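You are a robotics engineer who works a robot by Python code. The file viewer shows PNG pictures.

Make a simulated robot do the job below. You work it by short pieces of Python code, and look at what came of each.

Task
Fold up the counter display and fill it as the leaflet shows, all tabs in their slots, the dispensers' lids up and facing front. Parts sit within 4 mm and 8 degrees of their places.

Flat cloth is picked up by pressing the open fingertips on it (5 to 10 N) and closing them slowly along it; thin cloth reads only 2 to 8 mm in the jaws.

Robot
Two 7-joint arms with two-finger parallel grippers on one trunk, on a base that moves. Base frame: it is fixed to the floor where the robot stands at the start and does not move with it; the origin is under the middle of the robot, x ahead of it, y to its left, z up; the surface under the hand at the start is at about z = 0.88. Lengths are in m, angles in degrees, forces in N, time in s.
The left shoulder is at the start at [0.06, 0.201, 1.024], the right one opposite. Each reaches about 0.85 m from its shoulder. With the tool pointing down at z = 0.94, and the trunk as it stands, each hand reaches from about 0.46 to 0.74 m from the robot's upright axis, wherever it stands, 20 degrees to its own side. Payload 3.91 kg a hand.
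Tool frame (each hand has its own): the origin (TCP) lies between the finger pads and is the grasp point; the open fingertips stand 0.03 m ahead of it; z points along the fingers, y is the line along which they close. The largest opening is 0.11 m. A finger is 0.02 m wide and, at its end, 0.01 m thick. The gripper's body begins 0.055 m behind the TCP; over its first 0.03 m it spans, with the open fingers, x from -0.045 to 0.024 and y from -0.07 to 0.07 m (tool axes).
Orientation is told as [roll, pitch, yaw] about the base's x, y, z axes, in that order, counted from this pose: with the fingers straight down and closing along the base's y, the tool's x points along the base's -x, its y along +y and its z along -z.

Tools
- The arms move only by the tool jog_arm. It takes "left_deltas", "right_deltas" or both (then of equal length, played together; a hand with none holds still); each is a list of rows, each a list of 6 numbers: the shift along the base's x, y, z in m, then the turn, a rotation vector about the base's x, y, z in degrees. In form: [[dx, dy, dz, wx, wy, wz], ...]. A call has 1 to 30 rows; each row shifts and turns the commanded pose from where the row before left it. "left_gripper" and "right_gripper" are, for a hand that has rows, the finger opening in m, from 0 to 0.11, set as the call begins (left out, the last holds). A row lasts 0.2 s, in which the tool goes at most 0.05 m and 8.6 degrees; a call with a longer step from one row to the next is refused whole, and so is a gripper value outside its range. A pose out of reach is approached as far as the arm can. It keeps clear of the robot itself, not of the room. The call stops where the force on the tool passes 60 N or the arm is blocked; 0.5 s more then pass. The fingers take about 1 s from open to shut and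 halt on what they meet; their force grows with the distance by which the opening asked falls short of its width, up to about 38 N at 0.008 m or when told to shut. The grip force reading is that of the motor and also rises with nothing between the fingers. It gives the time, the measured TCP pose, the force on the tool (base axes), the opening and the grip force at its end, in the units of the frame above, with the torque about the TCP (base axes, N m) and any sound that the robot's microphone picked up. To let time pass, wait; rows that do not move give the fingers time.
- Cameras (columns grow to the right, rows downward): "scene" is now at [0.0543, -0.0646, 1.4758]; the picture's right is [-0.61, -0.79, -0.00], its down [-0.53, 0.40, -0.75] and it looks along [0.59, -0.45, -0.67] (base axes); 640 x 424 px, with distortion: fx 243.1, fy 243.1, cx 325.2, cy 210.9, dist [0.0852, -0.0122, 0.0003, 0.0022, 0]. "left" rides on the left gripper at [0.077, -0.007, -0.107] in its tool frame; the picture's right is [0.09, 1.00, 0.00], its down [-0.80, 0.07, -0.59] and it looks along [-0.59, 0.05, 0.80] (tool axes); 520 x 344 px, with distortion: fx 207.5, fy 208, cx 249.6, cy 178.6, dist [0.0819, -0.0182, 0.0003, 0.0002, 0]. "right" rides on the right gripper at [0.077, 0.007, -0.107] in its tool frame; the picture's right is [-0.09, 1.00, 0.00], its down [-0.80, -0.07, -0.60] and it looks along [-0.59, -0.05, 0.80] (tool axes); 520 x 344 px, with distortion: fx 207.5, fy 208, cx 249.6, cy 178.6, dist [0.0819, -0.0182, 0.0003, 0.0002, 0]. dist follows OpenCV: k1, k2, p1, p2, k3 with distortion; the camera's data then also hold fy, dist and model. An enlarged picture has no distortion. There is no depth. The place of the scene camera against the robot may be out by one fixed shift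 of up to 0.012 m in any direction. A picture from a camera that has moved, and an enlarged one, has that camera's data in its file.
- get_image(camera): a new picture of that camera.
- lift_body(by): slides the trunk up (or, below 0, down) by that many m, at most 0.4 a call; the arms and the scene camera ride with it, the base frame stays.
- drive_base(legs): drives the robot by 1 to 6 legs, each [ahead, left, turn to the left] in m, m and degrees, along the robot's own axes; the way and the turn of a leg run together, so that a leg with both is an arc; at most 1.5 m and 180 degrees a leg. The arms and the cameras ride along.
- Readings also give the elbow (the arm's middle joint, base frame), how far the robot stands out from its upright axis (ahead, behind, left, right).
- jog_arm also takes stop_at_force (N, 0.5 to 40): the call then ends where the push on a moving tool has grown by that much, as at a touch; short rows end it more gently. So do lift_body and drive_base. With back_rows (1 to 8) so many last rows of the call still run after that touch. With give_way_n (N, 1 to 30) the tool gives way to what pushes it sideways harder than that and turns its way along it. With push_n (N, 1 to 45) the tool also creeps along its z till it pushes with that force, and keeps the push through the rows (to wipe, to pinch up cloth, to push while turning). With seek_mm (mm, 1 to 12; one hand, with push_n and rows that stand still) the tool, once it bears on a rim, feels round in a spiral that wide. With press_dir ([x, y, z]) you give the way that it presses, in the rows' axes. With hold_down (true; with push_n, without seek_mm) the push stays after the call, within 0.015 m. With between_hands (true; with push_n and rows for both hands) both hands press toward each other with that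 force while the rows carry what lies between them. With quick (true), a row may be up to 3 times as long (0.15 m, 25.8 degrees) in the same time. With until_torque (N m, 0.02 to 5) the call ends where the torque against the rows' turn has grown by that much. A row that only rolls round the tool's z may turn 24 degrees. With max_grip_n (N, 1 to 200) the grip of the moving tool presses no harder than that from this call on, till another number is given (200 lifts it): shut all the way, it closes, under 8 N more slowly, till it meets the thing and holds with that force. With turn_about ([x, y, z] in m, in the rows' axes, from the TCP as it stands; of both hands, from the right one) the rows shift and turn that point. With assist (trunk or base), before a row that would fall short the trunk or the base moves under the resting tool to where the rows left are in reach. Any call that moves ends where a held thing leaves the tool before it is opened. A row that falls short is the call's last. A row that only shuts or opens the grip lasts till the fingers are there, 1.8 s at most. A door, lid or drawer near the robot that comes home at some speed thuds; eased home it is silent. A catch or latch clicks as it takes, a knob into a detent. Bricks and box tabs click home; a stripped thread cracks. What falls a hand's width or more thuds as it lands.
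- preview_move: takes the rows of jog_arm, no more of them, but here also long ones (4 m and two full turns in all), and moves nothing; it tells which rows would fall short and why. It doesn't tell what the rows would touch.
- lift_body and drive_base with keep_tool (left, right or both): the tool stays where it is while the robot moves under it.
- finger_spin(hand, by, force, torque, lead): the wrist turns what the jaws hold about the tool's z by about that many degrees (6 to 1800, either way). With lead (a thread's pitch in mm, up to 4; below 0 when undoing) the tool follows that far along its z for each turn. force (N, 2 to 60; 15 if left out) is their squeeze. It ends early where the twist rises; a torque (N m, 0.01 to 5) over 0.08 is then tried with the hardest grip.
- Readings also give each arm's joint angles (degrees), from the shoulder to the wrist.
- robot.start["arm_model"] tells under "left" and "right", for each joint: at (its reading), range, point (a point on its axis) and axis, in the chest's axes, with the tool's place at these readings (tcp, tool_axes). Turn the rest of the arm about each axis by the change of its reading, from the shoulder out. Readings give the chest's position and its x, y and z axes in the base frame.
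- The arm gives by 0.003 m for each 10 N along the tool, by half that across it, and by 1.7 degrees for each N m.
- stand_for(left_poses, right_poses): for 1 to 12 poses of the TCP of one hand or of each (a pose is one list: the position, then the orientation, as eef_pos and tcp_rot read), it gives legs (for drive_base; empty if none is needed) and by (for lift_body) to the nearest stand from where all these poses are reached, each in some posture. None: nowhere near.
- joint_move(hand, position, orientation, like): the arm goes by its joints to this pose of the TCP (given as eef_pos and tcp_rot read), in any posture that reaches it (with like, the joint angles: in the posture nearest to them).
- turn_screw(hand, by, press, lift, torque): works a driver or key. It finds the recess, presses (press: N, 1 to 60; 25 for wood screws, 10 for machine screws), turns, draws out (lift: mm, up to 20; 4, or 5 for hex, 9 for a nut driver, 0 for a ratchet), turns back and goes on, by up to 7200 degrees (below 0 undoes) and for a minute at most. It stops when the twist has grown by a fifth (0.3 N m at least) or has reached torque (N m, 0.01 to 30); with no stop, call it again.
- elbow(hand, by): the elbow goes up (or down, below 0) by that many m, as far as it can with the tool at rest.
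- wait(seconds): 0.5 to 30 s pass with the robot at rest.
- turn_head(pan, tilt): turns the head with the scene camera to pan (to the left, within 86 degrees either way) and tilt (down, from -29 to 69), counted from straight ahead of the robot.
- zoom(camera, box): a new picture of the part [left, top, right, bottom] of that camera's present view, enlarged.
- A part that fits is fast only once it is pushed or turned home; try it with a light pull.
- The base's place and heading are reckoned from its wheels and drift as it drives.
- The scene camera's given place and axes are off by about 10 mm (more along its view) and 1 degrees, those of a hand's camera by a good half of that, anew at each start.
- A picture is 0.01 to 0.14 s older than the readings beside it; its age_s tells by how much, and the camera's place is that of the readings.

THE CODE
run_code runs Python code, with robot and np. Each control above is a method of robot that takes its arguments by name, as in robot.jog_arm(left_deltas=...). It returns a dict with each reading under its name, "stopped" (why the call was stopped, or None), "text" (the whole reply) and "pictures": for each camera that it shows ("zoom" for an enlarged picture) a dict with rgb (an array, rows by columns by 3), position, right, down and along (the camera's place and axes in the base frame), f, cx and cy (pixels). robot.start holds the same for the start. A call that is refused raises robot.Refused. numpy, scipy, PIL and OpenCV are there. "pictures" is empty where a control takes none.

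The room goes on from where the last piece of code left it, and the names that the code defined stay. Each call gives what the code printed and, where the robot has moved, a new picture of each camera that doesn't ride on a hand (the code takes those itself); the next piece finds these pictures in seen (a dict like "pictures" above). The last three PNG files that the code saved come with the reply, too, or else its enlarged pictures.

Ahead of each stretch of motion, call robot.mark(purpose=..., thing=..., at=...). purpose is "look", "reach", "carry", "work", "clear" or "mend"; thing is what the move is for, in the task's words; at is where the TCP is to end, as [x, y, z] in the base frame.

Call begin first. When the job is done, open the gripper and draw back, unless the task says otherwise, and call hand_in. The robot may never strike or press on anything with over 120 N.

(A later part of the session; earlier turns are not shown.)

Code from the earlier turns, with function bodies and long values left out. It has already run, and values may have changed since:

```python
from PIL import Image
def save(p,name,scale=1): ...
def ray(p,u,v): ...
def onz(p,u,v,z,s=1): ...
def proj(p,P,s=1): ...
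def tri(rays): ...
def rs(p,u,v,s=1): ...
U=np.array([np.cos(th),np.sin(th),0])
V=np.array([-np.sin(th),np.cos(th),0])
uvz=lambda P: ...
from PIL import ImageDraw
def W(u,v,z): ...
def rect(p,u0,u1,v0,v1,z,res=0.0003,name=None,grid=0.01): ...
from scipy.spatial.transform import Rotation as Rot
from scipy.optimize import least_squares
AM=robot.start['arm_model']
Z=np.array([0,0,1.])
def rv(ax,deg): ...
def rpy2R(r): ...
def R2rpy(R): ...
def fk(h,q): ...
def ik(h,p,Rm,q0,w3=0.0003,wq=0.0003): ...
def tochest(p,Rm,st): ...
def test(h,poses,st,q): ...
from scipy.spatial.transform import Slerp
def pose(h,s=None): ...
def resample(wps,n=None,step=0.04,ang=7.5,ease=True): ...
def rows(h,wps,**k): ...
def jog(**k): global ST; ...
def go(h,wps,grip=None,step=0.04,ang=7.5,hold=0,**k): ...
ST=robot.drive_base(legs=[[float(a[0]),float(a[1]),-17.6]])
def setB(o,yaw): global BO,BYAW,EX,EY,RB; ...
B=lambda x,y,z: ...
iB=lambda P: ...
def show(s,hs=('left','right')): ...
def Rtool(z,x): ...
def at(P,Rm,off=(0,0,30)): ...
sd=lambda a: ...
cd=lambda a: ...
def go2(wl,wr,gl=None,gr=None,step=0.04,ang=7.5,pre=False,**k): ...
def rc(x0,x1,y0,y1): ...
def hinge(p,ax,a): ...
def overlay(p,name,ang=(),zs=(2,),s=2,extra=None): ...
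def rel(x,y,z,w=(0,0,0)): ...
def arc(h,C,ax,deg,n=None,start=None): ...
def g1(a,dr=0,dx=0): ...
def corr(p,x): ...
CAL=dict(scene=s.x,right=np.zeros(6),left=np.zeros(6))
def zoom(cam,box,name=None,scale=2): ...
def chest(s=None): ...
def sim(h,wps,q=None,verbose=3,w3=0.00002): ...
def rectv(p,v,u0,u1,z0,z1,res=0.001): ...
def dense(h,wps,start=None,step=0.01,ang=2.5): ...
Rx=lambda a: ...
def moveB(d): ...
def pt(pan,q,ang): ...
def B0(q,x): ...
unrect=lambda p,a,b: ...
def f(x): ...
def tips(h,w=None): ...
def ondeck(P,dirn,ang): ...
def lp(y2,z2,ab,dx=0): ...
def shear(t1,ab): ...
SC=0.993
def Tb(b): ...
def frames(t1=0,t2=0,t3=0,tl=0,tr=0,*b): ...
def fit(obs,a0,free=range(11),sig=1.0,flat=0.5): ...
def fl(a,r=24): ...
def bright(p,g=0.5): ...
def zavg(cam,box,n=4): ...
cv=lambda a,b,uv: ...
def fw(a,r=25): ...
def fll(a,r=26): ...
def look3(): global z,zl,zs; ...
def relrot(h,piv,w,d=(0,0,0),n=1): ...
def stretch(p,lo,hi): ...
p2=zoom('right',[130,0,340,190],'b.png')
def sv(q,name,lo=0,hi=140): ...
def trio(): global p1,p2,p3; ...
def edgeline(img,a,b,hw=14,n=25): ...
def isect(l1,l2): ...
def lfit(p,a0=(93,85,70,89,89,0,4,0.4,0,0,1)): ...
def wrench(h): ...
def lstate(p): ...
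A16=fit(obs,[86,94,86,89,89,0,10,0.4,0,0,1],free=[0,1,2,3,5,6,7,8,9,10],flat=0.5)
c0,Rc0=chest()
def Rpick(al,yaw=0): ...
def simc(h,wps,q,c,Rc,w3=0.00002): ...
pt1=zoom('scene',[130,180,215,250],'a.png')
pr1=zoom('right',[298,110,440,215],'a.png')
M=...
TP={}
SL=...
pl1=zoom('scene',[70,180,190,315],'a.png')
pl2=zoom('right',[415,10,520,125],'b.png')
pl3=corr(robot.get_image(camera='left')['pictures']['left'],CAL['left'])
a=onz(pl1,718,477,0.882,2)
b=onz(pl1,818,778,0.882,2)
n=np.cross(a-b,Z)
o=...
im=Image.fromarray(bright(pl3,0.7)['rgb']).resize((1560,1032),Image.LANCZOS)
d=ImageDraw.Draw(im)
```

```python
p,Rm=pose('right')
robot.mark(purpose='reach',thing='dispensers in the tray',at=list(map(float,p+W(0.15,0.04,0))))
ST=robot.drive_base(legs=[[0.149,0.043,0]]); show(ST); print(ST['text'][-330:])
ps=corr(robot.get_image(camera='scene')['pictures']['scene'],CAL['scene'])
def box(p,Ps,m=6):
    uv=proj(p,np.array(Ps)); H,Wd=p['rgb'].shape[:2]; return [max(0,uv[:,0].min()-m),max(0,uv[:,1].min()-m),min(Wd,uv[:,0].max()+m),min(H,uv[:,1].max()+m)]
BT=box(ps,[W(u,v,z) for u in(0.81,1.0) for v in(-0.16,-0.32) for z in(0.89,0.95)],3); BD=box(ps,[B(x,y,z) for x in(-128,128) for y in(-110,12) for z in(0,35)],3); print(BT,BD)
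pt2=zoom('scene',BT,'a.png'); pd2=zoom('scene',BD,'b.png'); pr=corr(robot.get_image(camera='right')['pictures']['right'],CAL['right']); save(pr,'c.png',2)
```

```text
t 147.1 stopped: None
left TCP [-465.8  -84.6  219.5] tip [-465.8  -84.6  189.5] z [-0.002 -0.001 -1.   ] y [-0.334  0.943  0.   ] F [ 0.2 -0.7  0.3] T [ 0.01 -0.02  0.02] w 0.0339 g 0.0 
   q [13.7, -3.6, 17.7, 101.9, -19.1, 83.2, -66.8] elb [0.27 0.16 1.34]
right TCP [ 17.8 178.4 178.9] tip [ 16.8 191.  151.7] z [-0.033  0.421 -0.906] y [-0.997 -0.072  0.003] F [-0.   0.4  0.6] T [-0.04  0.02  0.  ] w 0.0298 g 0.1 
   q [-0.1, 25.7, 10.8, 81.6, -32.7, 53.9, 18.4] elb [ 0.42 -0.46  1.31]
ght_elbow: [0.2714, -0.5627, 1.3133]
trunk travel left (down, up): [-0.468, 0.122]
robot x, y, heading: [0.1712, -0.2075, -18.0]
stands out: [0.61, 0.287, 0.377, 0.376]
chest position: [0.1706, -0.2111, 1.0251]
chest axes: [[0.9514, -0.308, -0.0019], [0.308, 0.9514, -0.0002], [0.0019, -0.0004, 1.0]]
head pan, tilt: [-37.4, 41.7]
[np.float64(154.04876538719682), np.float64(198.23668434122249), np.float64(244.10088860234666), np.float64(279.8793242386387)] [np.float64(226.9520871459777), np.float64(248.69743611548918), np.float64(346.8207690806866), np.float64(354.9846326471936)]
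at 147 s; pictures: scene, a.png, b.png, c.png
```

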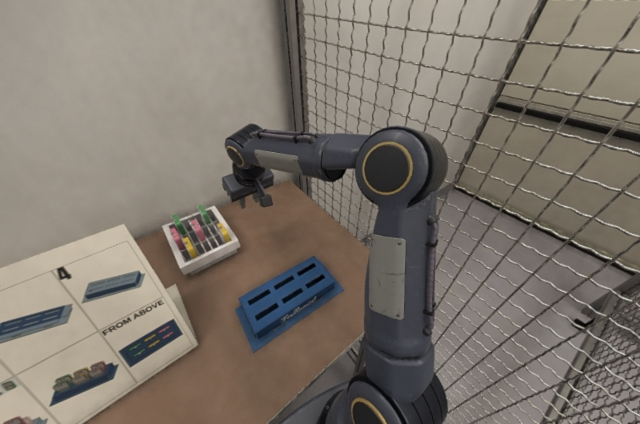

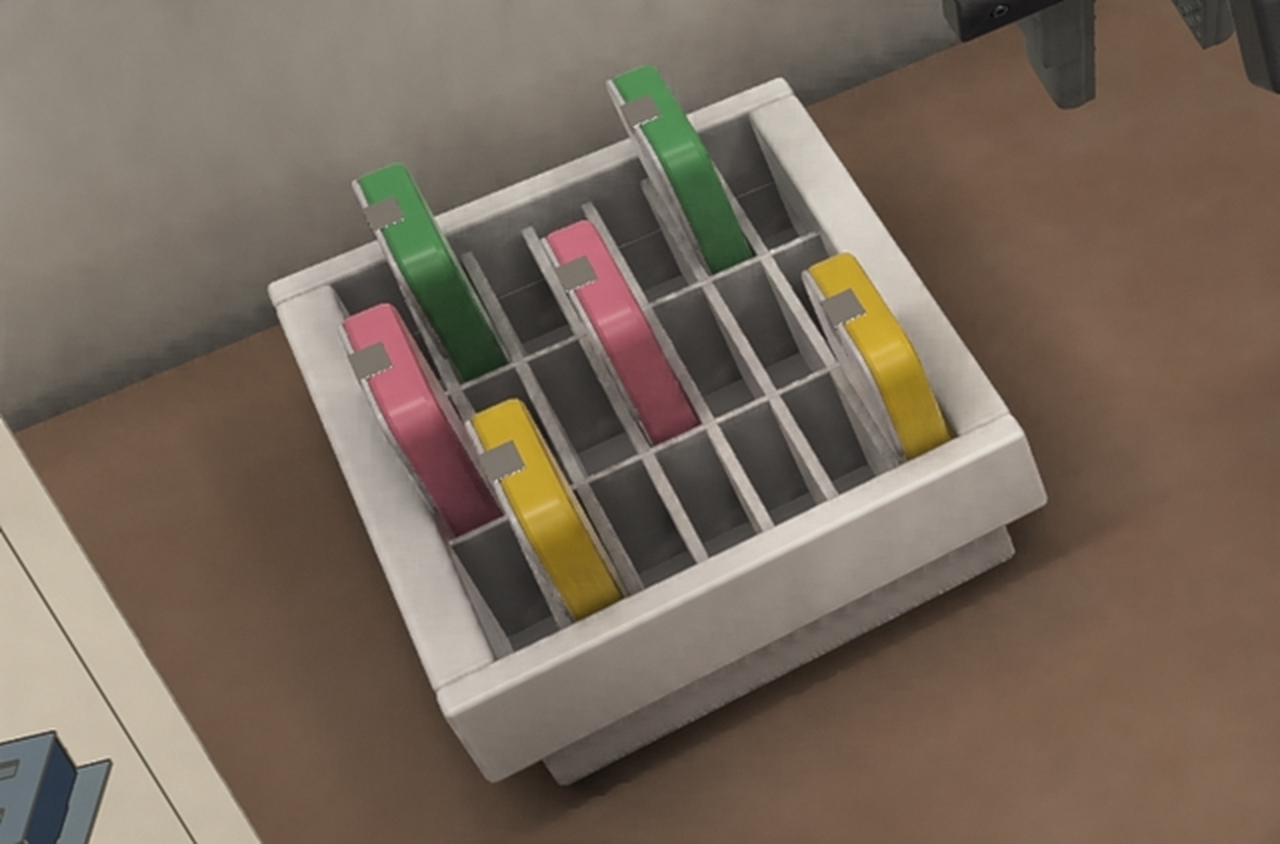

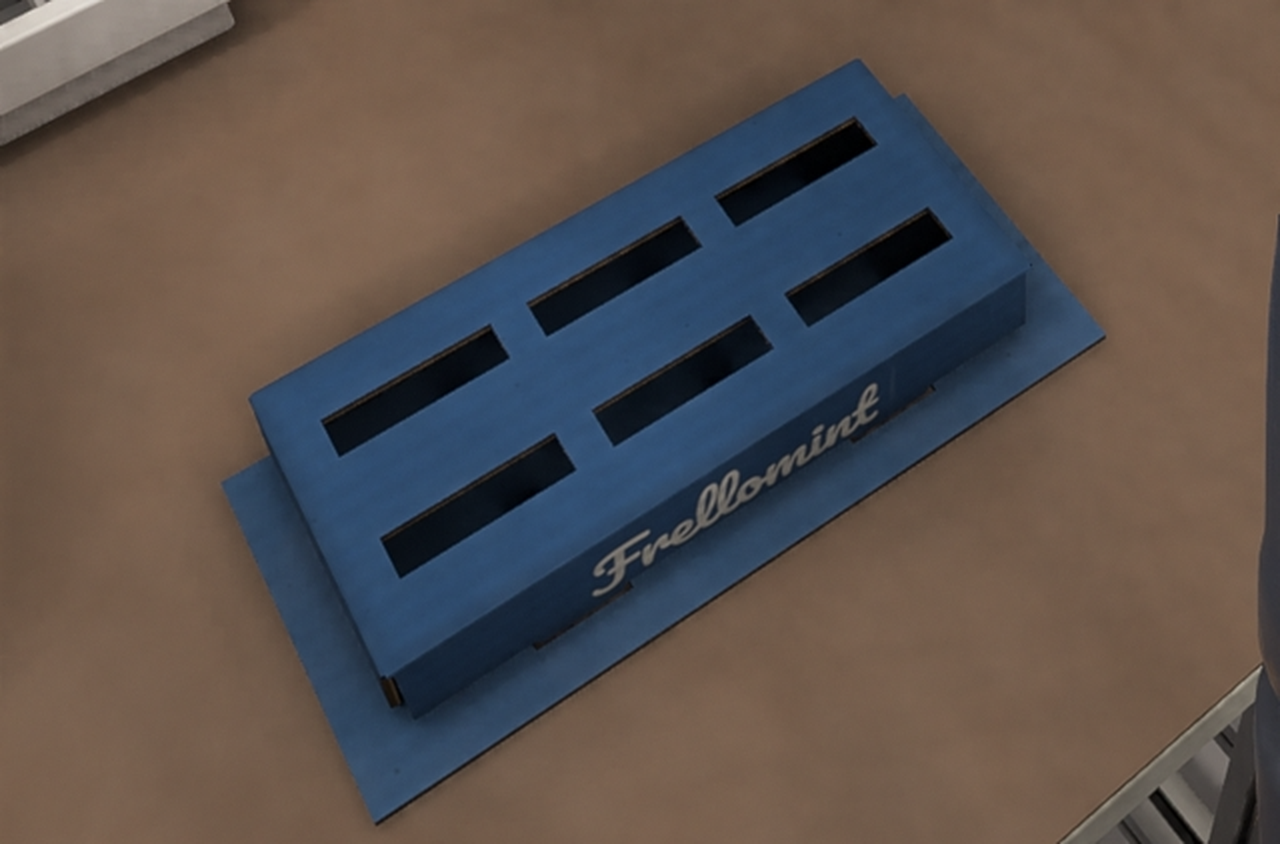

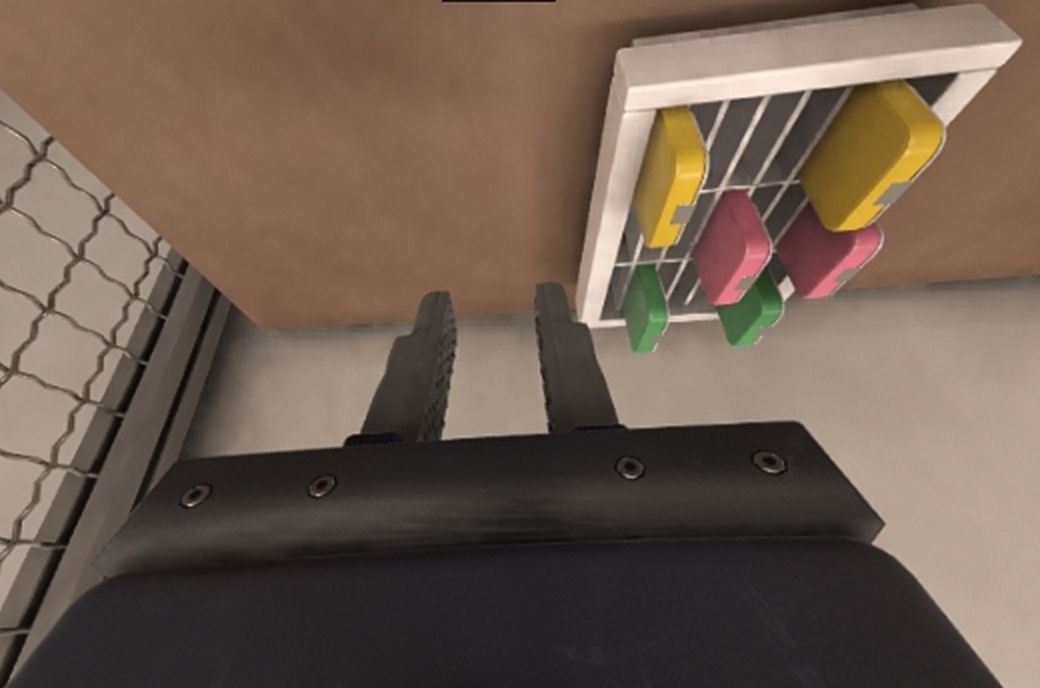

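```python
pr2=zoom('right',[285,0,515,185],'a.png'); pr2b=zoom('right',[305,80,470,182],'b.png')
```

```text
at 147 s; pictures: a.png, b.png
```

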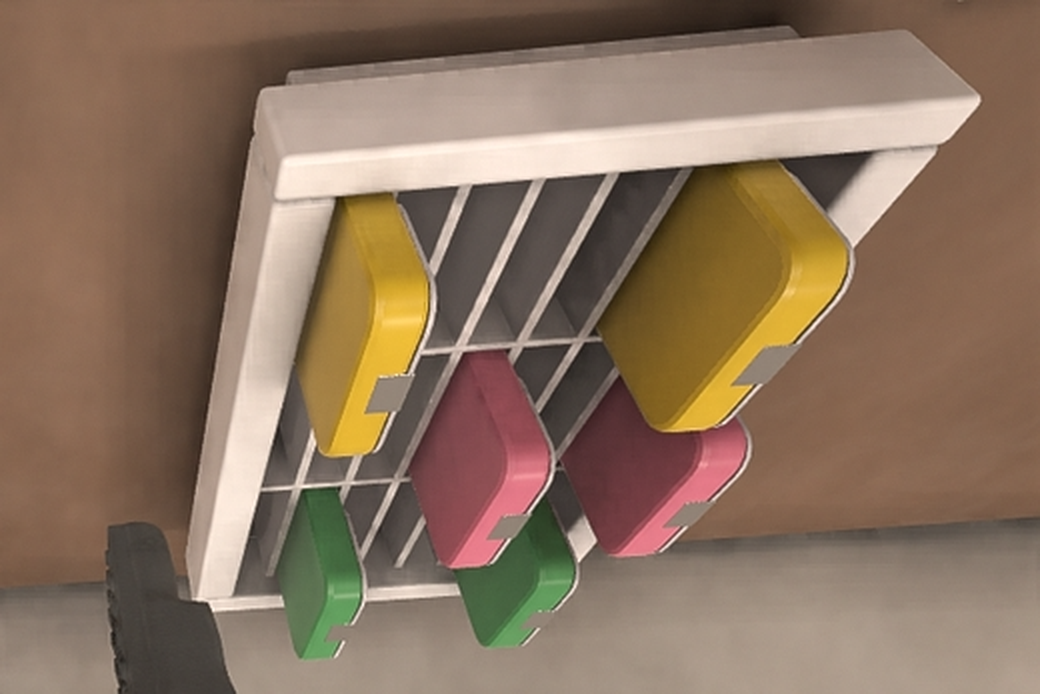

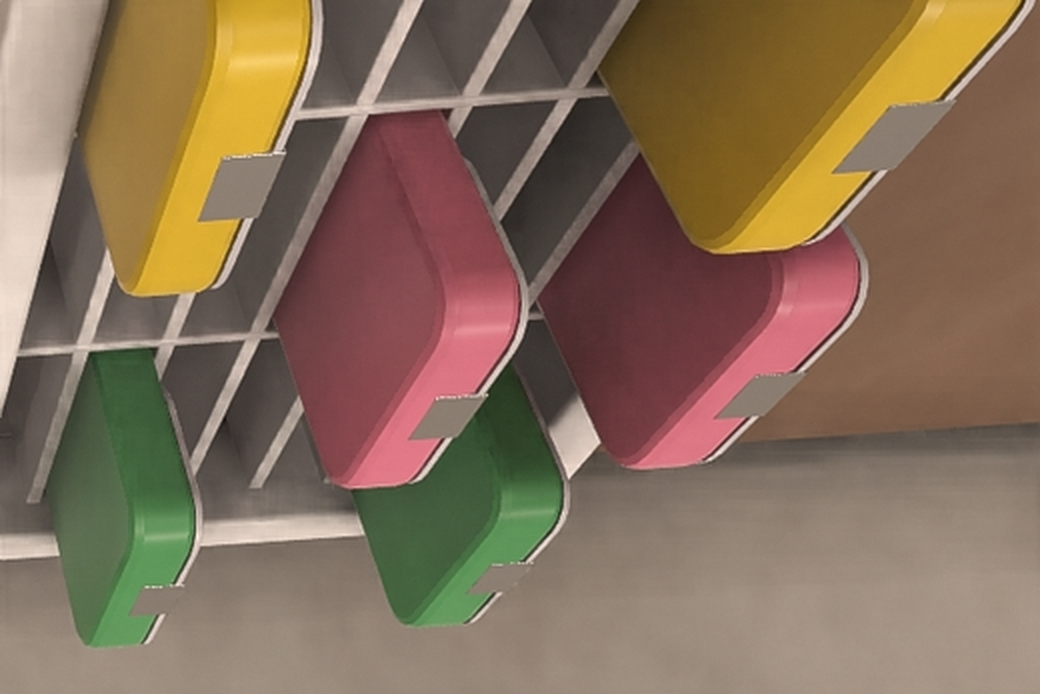

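```python
M2={'GL':((383,214),(501,578),pr2b),'GR':((639,110),(157,601),pr2b),'PL':((368,361),(760,396),pr2b),'PM':((575,273),(448,417),pr2b),'YL':((502,461),(893,137),pr2b),'YR':((843,308),(242,187),pr2b),
'rimFL':((447,711),(979,98),pr2),'rimFR':((1022,431),(283,160),pr2),'footFL':((563,786),(789,26),pr2),'footFR':((1014,553),(290,71),pr2)}
for k,(a,b,pp) in M2.items():
    P,e=tri([rs(pt2,*a,2),rs(pp,*b,2)]); P2,e2=tri([rs(pr1,*M[k][1],2),rs(pp,*b,2)]); P3,e3=tri([rs(pt1,*M[k][0],2),rs(pt2,*a,2)]); TP[k]=P
    print(k,np.round(uvz(P),4),np.round(e[0]*1000,1),'| right-right',np.round(uvz(P2),4),np.round(e2[0]*1000,1),'| scene-scene',np.round(uvz(P3),4),np.round(e3[0]*1000,1))
uv2=[(320,422),(338,457),(491,324),(510,357),(527,303),(547,336),(682,215),(702,246),(715,197),(735,226),(856,117),(878,145),(380,538),(401,579),(556,433),(577,470),(592,410),(614,446),(751,314),(774,348),(785,294),(808,327),(928,207),(953,238)]
obs=[(pd2,'deck',q+(0,),uv) for (q,_),uv in zip(SL,uv2)]+[(pd2,'base',(-128,-119,2.4),(375,822)),(pd2,'base',(128,-119,2.4),(1106,336)),(pd2,'base',(-128,0,2.4),(221,483)),(pd2,'base',(128,0,2.4),(905,95))]
A18=fit(obs,A16,free=[0,1,5,6,7,8,9,10],flat=1,sig=0.3)
obs=[(p2,'deck',(95.7,96.8,0),(140,58))]
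# thickness / width from YR top in right cam
zt=TP['YR'][2]
for nm,uv in dict(c1=(222,157),c2=(286,152),c3=(259,216),c4=(198,221),back=(175,190),backtop=(183,190),lidout=(271,186),near=(262,52),far=(165,294)).items(): print(nm,np.round(uvz(onz(pr2b,*uv,zt,2))-uvz(TP['YR']),4))
```

```text
GL [ 0.9659 -0.2024  0.9666] 0.5 | right-right [ 0.9536 -0.2111  0.9737] 0.9 | scene-scene [ 0.9368 -0.2029  0.9876] 0.0
GR [ 0.9665 -0.2755  0.9656] 0.4 | right-right [ 0.9533 -0.281   0.9735] 0.6 | scene-scene [ 0.938  -0.2729  0.9862] 0.1
PL [ 0.9071 -0.1831  0.9665] 0.2 | right-right [ 0.8976 -0.1922  0.9733] 0.7 | scene-scene [ 0.8815 -0.1844  0.9871] 0.1
PM [ 0.9063 -0.2379  0.9663] 0.1 | right-right [ 0.8967 -0.2447  0.9731] 0.7 | scene-scene [ 0.8825 -0.237   0.9855] 0.2
YL [ 0.8466 -0.2008  0.967 ] 0.0 | right-right [ 0.8402 -0.2085  0.9732] 0.6 | scene-scene [ 0.8233 -0.2012  0.9879] 0.2
YR [ 0.846  -0.2918  0.9659] 0.0 | right-right [ 0.8388 -0.2962  0.973 ] 0.6 | scene-scene [ 0.8203 -0.2884  0.989 ] 0.1
rimFL [ 0.8091 -0.1632  0.9299] 0.7 | right-right [ 0.8043 -0.1718  0.9363] 0.7 | scene-scene [ 0.7943 -0.164   0.9459] 0.6
rimFR [ 0.8064 -0.3186  0.9295] 0.8 | right-right [ 0.8019 -0.3214  0.9357] 0.4 | scene-scene [ 0.7853 -0.3139  0.9521] 0.3
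footFL [ 0.816  -0.1753  0.877 ] 0.0 | right-right [ 0.8122 -0.1823  0.8842] 0.9 | scene-scene [ 0.7956 -0.1769  0.8997] 0.0
footFR [ 0.8136 -0.3061  0.8771] 0.7 | right-right [ 0.8095 -0.3092  0.8841] 0.6 | scene-scene [ 0.7958 -0.3024  0.8977] 0.3
angles [85.8 93.3 87.8 89.  89. ] base [ 0.84  3.38  1.63 -0.27 -0.12  0.22] offs [ 0.  -0.   1.2] 
res mm [ 0.9 -0.6  1.  -0.  -0.   0.2  0.3  0.5  0.1  0.2  0.3  0.4 -0.4  0.5  0.2  0.5 -0.3  0.2  0.4  0.7 -0.5  0.2 -0.1  0.4  0.2 -0.5  0.  -0.6 -0.5 -0.3 -0.2 -0.2 -0.1 -0.2  0.  -0.  -0.5  0.1 -0.3
  0.1 -0.5 -0.1 -0.2  0.  -0.3  0.  -0.2 -0.   0.3  0.2  0.   0.   0.8 -0.3 -0.3 -0.4]
c1 [-0.0062 -0.0046  0.    ]
c2 [-0.006   0.0044  0.    ]
c3 [0.0061 0.0043 0.    ]
c4 [ 0.006  -0.0048  0.    ]
back [-0.0007 -0.0098  0.    ]
backtop [-0.0005 -0.0086  0.    ]
lidout [0.0003 0.0042 0.    ]
near [-0.0237 -0.0042  0.    ]
far [ 0.0215 -0.0059  0.    ]
at 147 s; pictures: none, as the robot has not moved
```

```python
D={'GL':(0.963,-0.204),'GR':(0.963,-0.277),'PL':(0.904,-0.185),'PM':(0.904,-0.240),'YL':(0.844,-0.203),'YR':(0.844,-0.294)}; ZT=0.969; TYAW=-0.9
def gpose(k,al,back=0,depth=0.022,d=(0,0,0)):
    Rm=Rpick(al,TYAW); u,v=D[k]; tip=W(u+0.011*np.tan(np.radians(al))+d[0],v-0.0024+d[1],ZT-depth+d[2])-Rm[:,2]*back; return at(tip,Rm)
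w=gpose('GR',30,0.038); w0=gpose('GR',30,0.06,d=(0,-0.012,0))
rr=rows('right',[w0,w]); print(len(rr),robot.preview_move(right_deltas=rr+resample([w,gpose('GR',30),(gpose('GR',30)[0]+Z*0.08,w[1])]))['text'][:300])
robot.mark(purpose='reach',thing='green dispenser',at=list(map(float,gpose('GR',30)[0])))
jog(right_deltas=rr)
h1=zoom('right',[170,70,330,215],'a.png'); s1=zoom('scene',BT,'b.png')
```

```text
6 every row is in reach
t 148.9 stopped: None
right TCP [-96.  299.1 125.1] tip [-96.9 314.1  99.1] z [-0.03   0.499 -0.866] y [-0.999 -0.052  0.005] F [0.1 0.5 0.4] T [0.   0.   0.03] w 0.0298 g 0.1 
   q [-11.0, 52.5, 7.1, 53.8, -38.3, 52.9, 26.6] elb [ 0.54 -0.38  1.24]
at 149 s; pictures: scene, a.png, b.png
```

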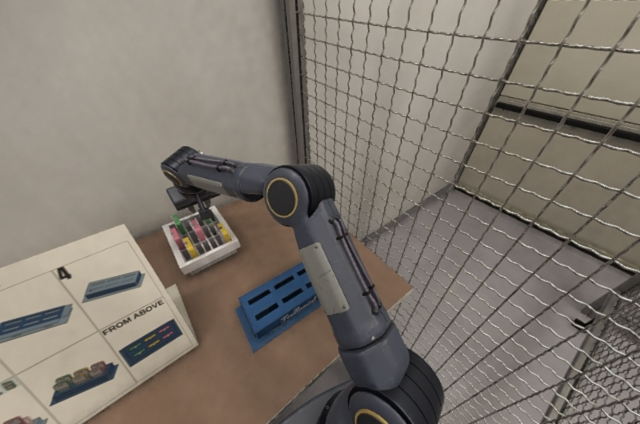

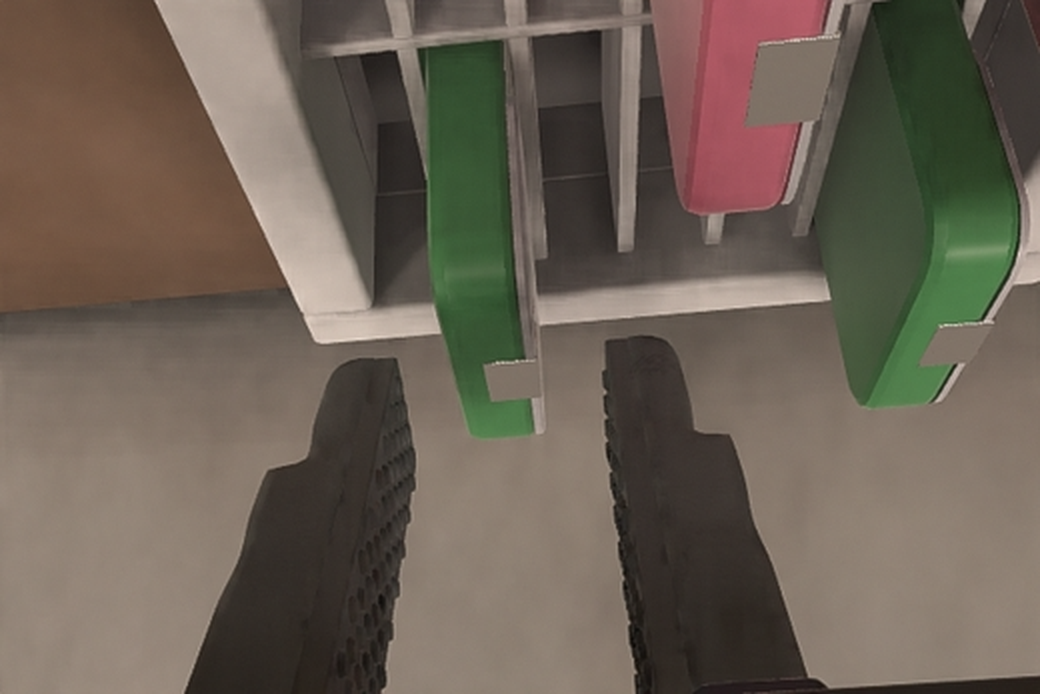

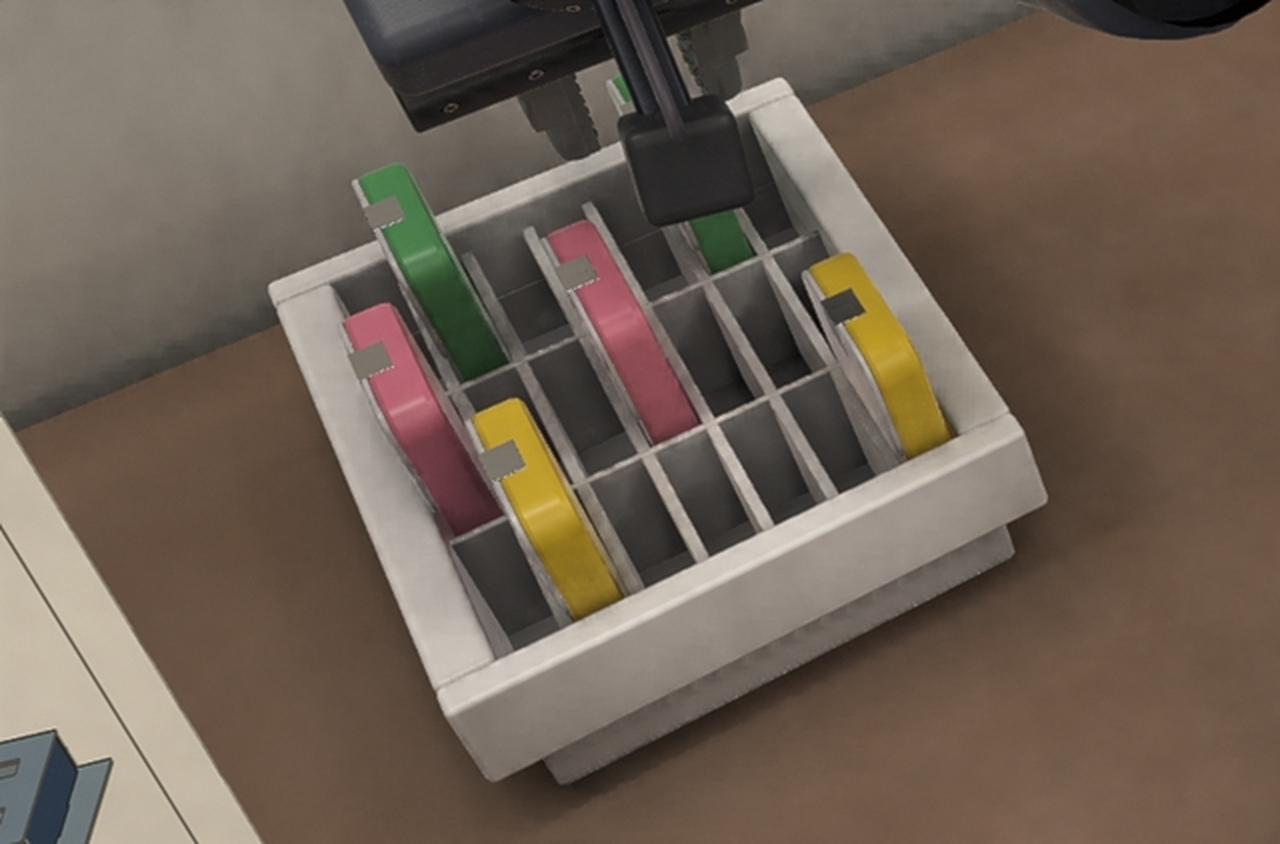

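```python
for k,uv in dict(GR=(514,381),PM=(793,81),GL=(957,344)).items():
    P,e=tri([rs(h1,*uv,2),rs(pr2b,*M2[k][1],2)]); print(k,np.round(uvz(P),4),np.round(e[0]*1000,1),'on z',np.round(uvz(onz(h1,*uv,ZT,2)),4),D[k])
p,Rm=pose('right'); print('tip',np.round(uvz(p+Rm[:,2]*0.03),4),'cmd',np.round(uvz(w[0]+w[1][:,2]*0.03),4))
print(np.round(proj(h1,np.array(tips('right')),2)))
```

```text
GR [ 0.9565 -0.2791  0.9713] 0.3 on z [ 0.9596 -0.2794  0.969 ] (0.963, -0.277)
PM [ 0.8991 -0.2424  0.9715] 0.1 on z [ 0.9015 -0.2417  0.969 ] (0.904, -0.24)
GL [ 0.9545 -0.2096  0.9732] 0.3 on z [ 0.9608 -0.2068  0.969 ] (0.963, -0.204)
tip [ 0.9493 -0.2783  0.9791] cmd [ 0.9504 -0.2791  0.9799]
[[611. 335.]
 [679. 330.]
 [411. 352.]
 [345. 357.]
 [616. 450.]
 [679. 445.]
 [430. 463.]
 [369. 468.]]
at 149 s; pictures: none, as the robot has not moved
```

```python
D={k:(u-0.004,v-0.001) for k,(u,v) in D.items()}; ZT=0.970
g=gpose('GR',30)
robot.mark(purpose='reach',thing='green dispenser',at=list(map(float,g[0])))
go('right',[g],step=0.016)
jog(right_deltas=[[0]*6],right_gripper=0.0,max_grip_n=18)
h2=zoom('right',[170,50,330,200],'a.png'); s1=zoom('scene',BT,'b.png')
```

```text
t 150.3 stopped: None
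right TCP [-95.5 316.   94.5] tip [-95.9 330.9  68.5] z [-0.013  0.498 -0.867] y [-0.999 -0.048 -0.012] F [-0.5  0.2  0.8] T [ 0.02 -0.02 -0.05] w 0.0298 g 0.1 
   q [-10.3, 57.2, 6.3, 50.3, -38.6, 51.3, 25.9] elb [ 0.56 -0.38  1.21]
t 152.2 stopped: None
right TCP [-95.4 316.4  95. ] tip [-96.  331.3  69. ] z [-0.018  0.497 -0.868] y [-0.999 -0.053 -0.009] F [0.4 0.3 0.9] T [-0.    0.01  0.01] w 0.0138 g 18.2 
   q [-10.0, 57.3, 6.7, 49.9, -38.3, 51.6, 25.2] elb [ 0.56 -0.38  1.22]
  > left_mean force: [-0.06, -0.09, 0.0]
  > right_mean force: [0.0, 0.01, 0.1]
at 152 s; pictures: scene, a.png, b.png
```

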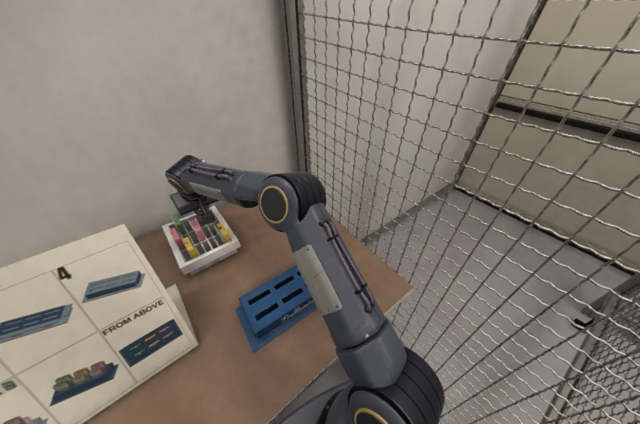

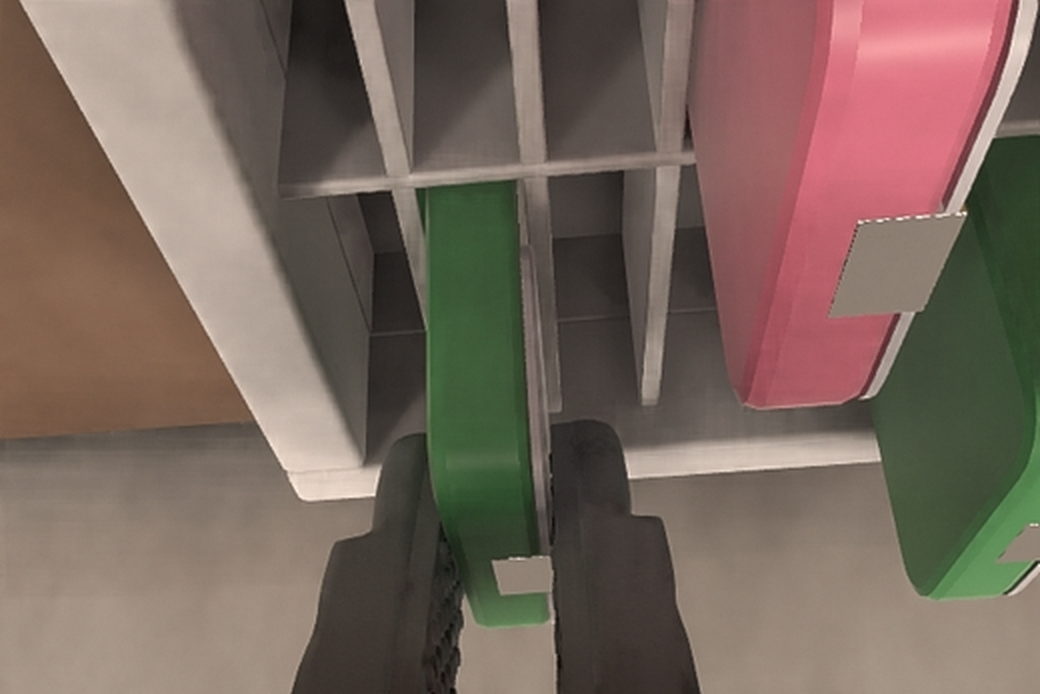

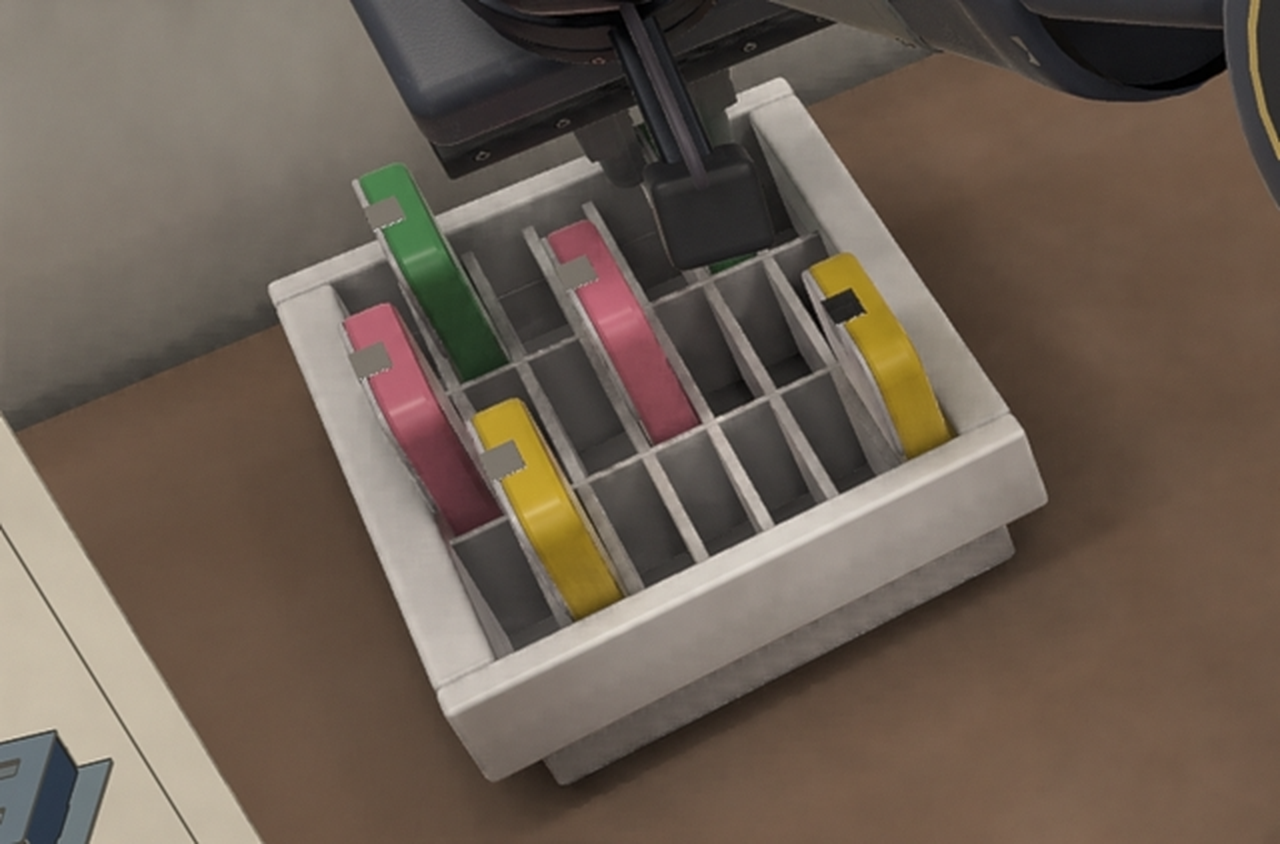

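```python
def ingrip(k,hp=None,uv=None):
    p,Rm=pose('right'); u,v=D[k]; O=W(u,v,ZT)
    if uv is not None:
        O2=onz(hp,*uv,ZT,2); print('clip seen at',np.round(uvz(O2),4),'listed',np.round(D[k],4)); O=(O+O2)/2
    o=Rm.T@(O-p); o[1]=-0.0009; ez=Rm.T@Z; ez[1]=0; ez/=np.linalg.norm(ez); ey=np.array([0,-1.,0]); return o,np.stack([np.cross(ey,ez),ey,ez],1)
DK=np.array([2.5,9.2,0.4]); ZD=35.0
def slot(i,j):
    Rd=rv(Z,DK[2])@RB; return B(DK[0],DK[1],ZD)+Rd@np.array([68*i,-28-44*j,0])*SC/1000,Rd
def ppose(i,j,ztop,d=(0,0)):
    S,Rd=slot(i,j); S=S+Rd@np.array([d[0],d[1],0])/1000; S[2]=ztop; Rm=Rd@IG[1].T; return S-Rm@IG[0],Rm
IG=ingrip('GR',h2,(526,575)); print(np.round(IG[0]*1000,1),np.round(IG[1],3))
def carry(i,j,ztop,lift=0.1,via=None,pre=False):
    p,Rm=pose('right'); T=ppose(i,j,ztop); sl=Slerp([0,1],Rot.from_matrix([Rm,T[1]])); R_=lambda s: sl([s]).as_matrix()[0]
    P1=p+Z*0.055; P2=p+Z*(lift-0.008)-U*0.008; P3=P2+(T[0]-P2)*0.12; P3[2]=p[2]+lift; P4=P2+(T[0]-P2)*0.55; P4[2]=p[2]+lift-0.003
    if via is not None: P3=P3+V*via*0.5; P4=P4+V*via
    P5=P2+(T[0]-P2)*0.93; P5[2]=T[0][2]+0.018
    rr=resample([(p,Rm),(p+Z*0.008,Rm)],n=1)+resample([(p+Z*0.008,Rm),(P1,Rm)],n=2)+resample([(P1,Rm),(P2,Rm)],n=1)
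    r2=resample([(P2,Rm),(P3,R_(0.08)),(P4,R_(0.56)),(P5,R_(0.98))],step=0.045,ang=8.2,ease=False)+resample([(P5,R_(0.98)),T],n=2)
    return rr+r2,T
rr,T=carry(-1,0,1.02)
print(len(rr),robot.preview_move(right_deltas=rr)['text'][:300])
def simrows(h,rr,verbose=4):
    p,Rm=pose(h); out=[]
    for r_ in rr:
        p=p+r_[:3]; Rm=Rot.from_rotvec(np.radians(r_[3:])).as_matrix()@Rm; out.append((p,Rm))
    return sim(h,out,verbose=verbose)
simrows('right',rr)
robot.mark(purpose='carry',thing='green dispenser',at=list(map(float,T[0])))
jog(right_deltas=rr)
h3=zoom('right',[130,0,370,200],'a.png'); s1=zoom('scene',[215,235,345,345],'b.png')
```

```text
clip seen at [ 0.9556 -0.2775  0.97  ] listed [ 0.959 -0.278]
[-2.5 -0.9  7.2] [[ 0.868  0.    -0.497]
 [ 0.    -1.     0.   ]
 [-0.497  0.    -0.868]]
17 every row is in reach
0 [-10.  57.   7.  49. -38.  53.  25.] err 0.000 0.0 elbow [ 0.559 -0.375  1.215]
4 [-10.  44.  11.  57. -35.  59.  17.] err 0.000 0.0 elbow [ 0.51  -0.402  1.268]
8 [  6.  28.  26.  82. -24.  52. -17.] err 0.000 0.0 elbow [ 0.435 -0.475  1.3  ]
12 [ 24.  19.  40.  98.  -8.  56. -55.] err 0.000 0.0 elbow [ 0.377 -0.507  1.31 ]
16 [ 33.  13.  44. 110.   0.  58. -78.] err 0.000 0.0 elbow [ 0.341 -0.508  1.32 ]
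t 156.2 stopped: None
right TCP [-57.7 -20.9 145.3] tip [-72.7 -21.2 119.3] z [-0.501 -0.012 -0.865] y [ 0.01  -1.     0.008] F [-0.6 -0.3 -0.4] T [-0.02 -0.01  0.01] w 0.0137 g 18.1 
   q [35.2, 13.7, 46.4, 109.5, -0.1, 58.4, -77.6] elb [ 0.34 -0.51  1.32]
at 156 s; pictures: scene, a.png, b.png
```

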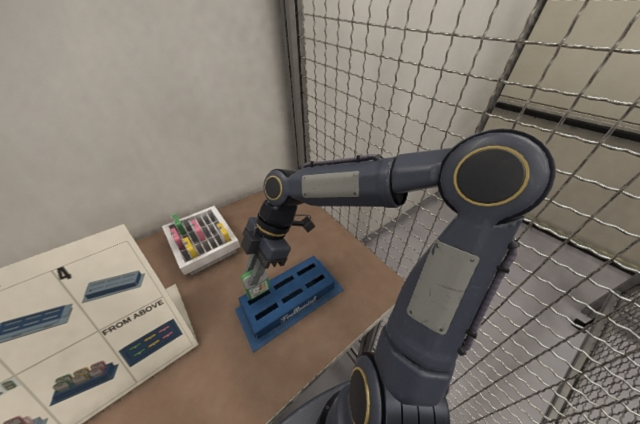

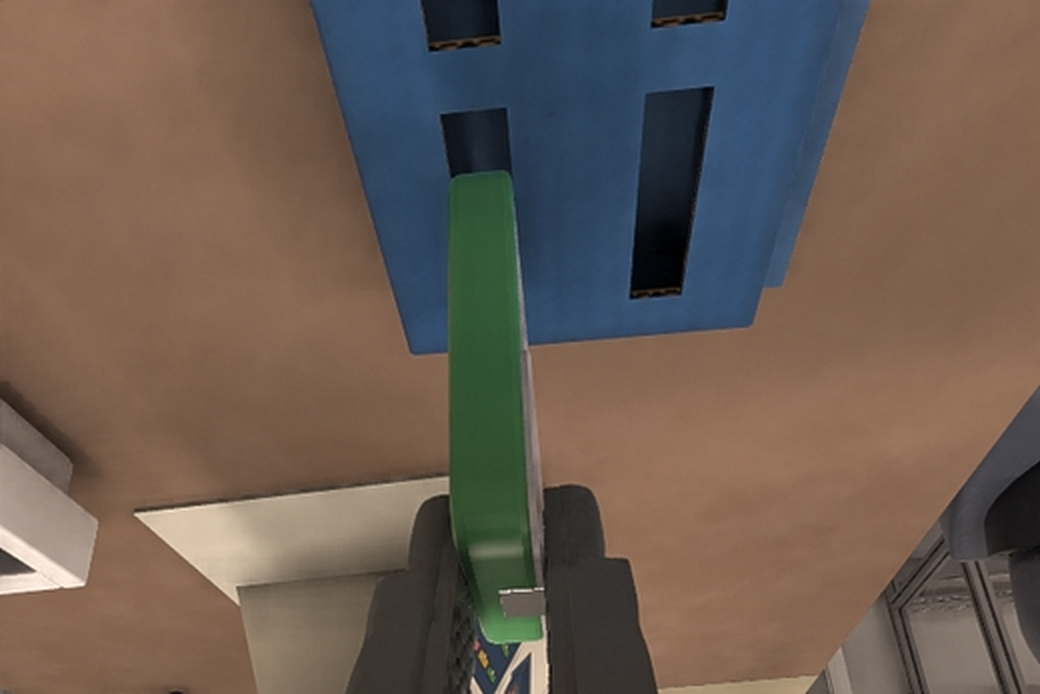

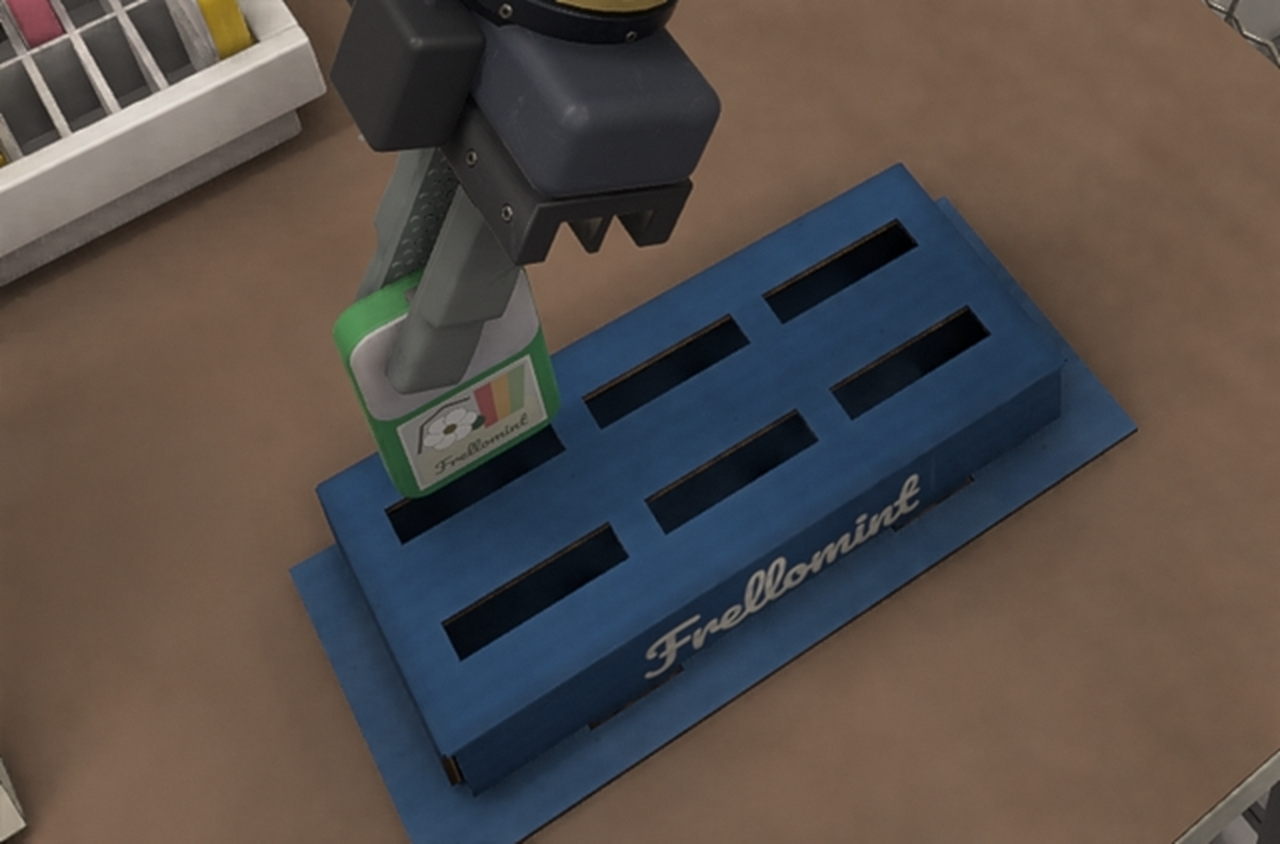

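```python
def deckfit(hp,pts,freez=True):
    # pts: ((X,Y) deck coords unscaled, uv2x)
    def f(x):
        Rd=rv(Z,x[2])@RB; P=np.array([B(x[0],x[1],x[3])+Rd@np.array([a[0]*SC,a[1]*SC,-a[1]*0.012])/1000 for a,_ in pts])
        sc=2*hp['f']/(1000*(P-hp['position'])@hp['along'])
        return np.r_[((proj(hp,P,2)-np.array([b for _,b in pts]))/sc[:,None]).ravel(),(0.05 if freez else 5)*(x[3]-34.6)]
    s=least_squares(f,np.r_[DK,34.6]); print('deck',np.round(s.x,2),'res',np.round(np.abs(s.fun[:-1]).max(),2)); return s.x
pts=[((-40.3,-20.8),(441,114)),((-40.3,-35.2),(508,107)),((-40.3,-64.8),(645,94)),((-40.3,-79.2),(714,87)),((-95.7,-64.8),(630,299)),((-95.7,-79.2),(682,294)),((-27.7,-20.8),(429,52)),((-27.7,-35.2),(501,44)),((-27.7,-64.8),(651,28)),((-27.7,-79.2),(725,20))]
x1=deckfit(h3,pts); x2=deckfit(h3,pts,False)
spts=[((-95.7,-20.8),(384,511)),((-95.7,-35.2),(401,545)),((-40.3,-35.2),(565,450)),((-95.7,-64.8),(441,623)),((-95.7,-79.2),(461,661)),((-40.3,-64.8),(609,521)),((-40.3,-79.2),(630,557)),((95.7,-20.8),(898,219)),((95.7,-79.2),(991,333))]
x3=deckfit(s1,spts,False)
s2=zoom('scene',[235,265,290,308],'b.png')
DW,DH,DT,DR=52,70,12,8
def outline(y,W_=None,H_=None):
    W_=W_ or DW; H_=H_ or DH; o=[]
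    for cx,cz,a0 in[(W_/2-DR,-DR,0),(-W_/2+DR,-DR,90),(-W_/2+DR,-H_+DR,180),(W_/2-DR,-H_+DR,270)]:
        o+=[(cx+DR*cd(a0+a),y,cz+DR*sd(a0+a)) for a in range(0,91,15)]
    return np.array(o+o[:1])/1000
def drawd(pic,name,off=np.zeros(3)):
    p,Rm=pose('right'); im=Image.fromarray(pic['rgb']).resize((pic['rgb'].shape[1]*2,pic['rgb'].shape[0]*2),Image.LANCZOS); d=ImageDraw.Draw(im)
    for y,c in((-6,'red'),(6,'yellow')):
        P=p+off+(IG[0]+outline(y)@IG[1].T)@Rm.T; d.line([tuple(a) for a in proj(pic,P,2)],fill=c)
    im.save(name)
drawd(h3,'a.png'); drawd(s2,'c.png',RB@np.r_[x3[:2]-x1[:2],x3[3]-x1[3]]/1000)
```

```text
deck [-0.47  8.96  0.03 35.21] res 0.24
deck [-0.85  8.9   0.03 34.61] res 0.39
deck [ 0.73  7.48  0.35 34.64] res 1.32
at 156 s; pictures: b.png, a.png, c.png
```

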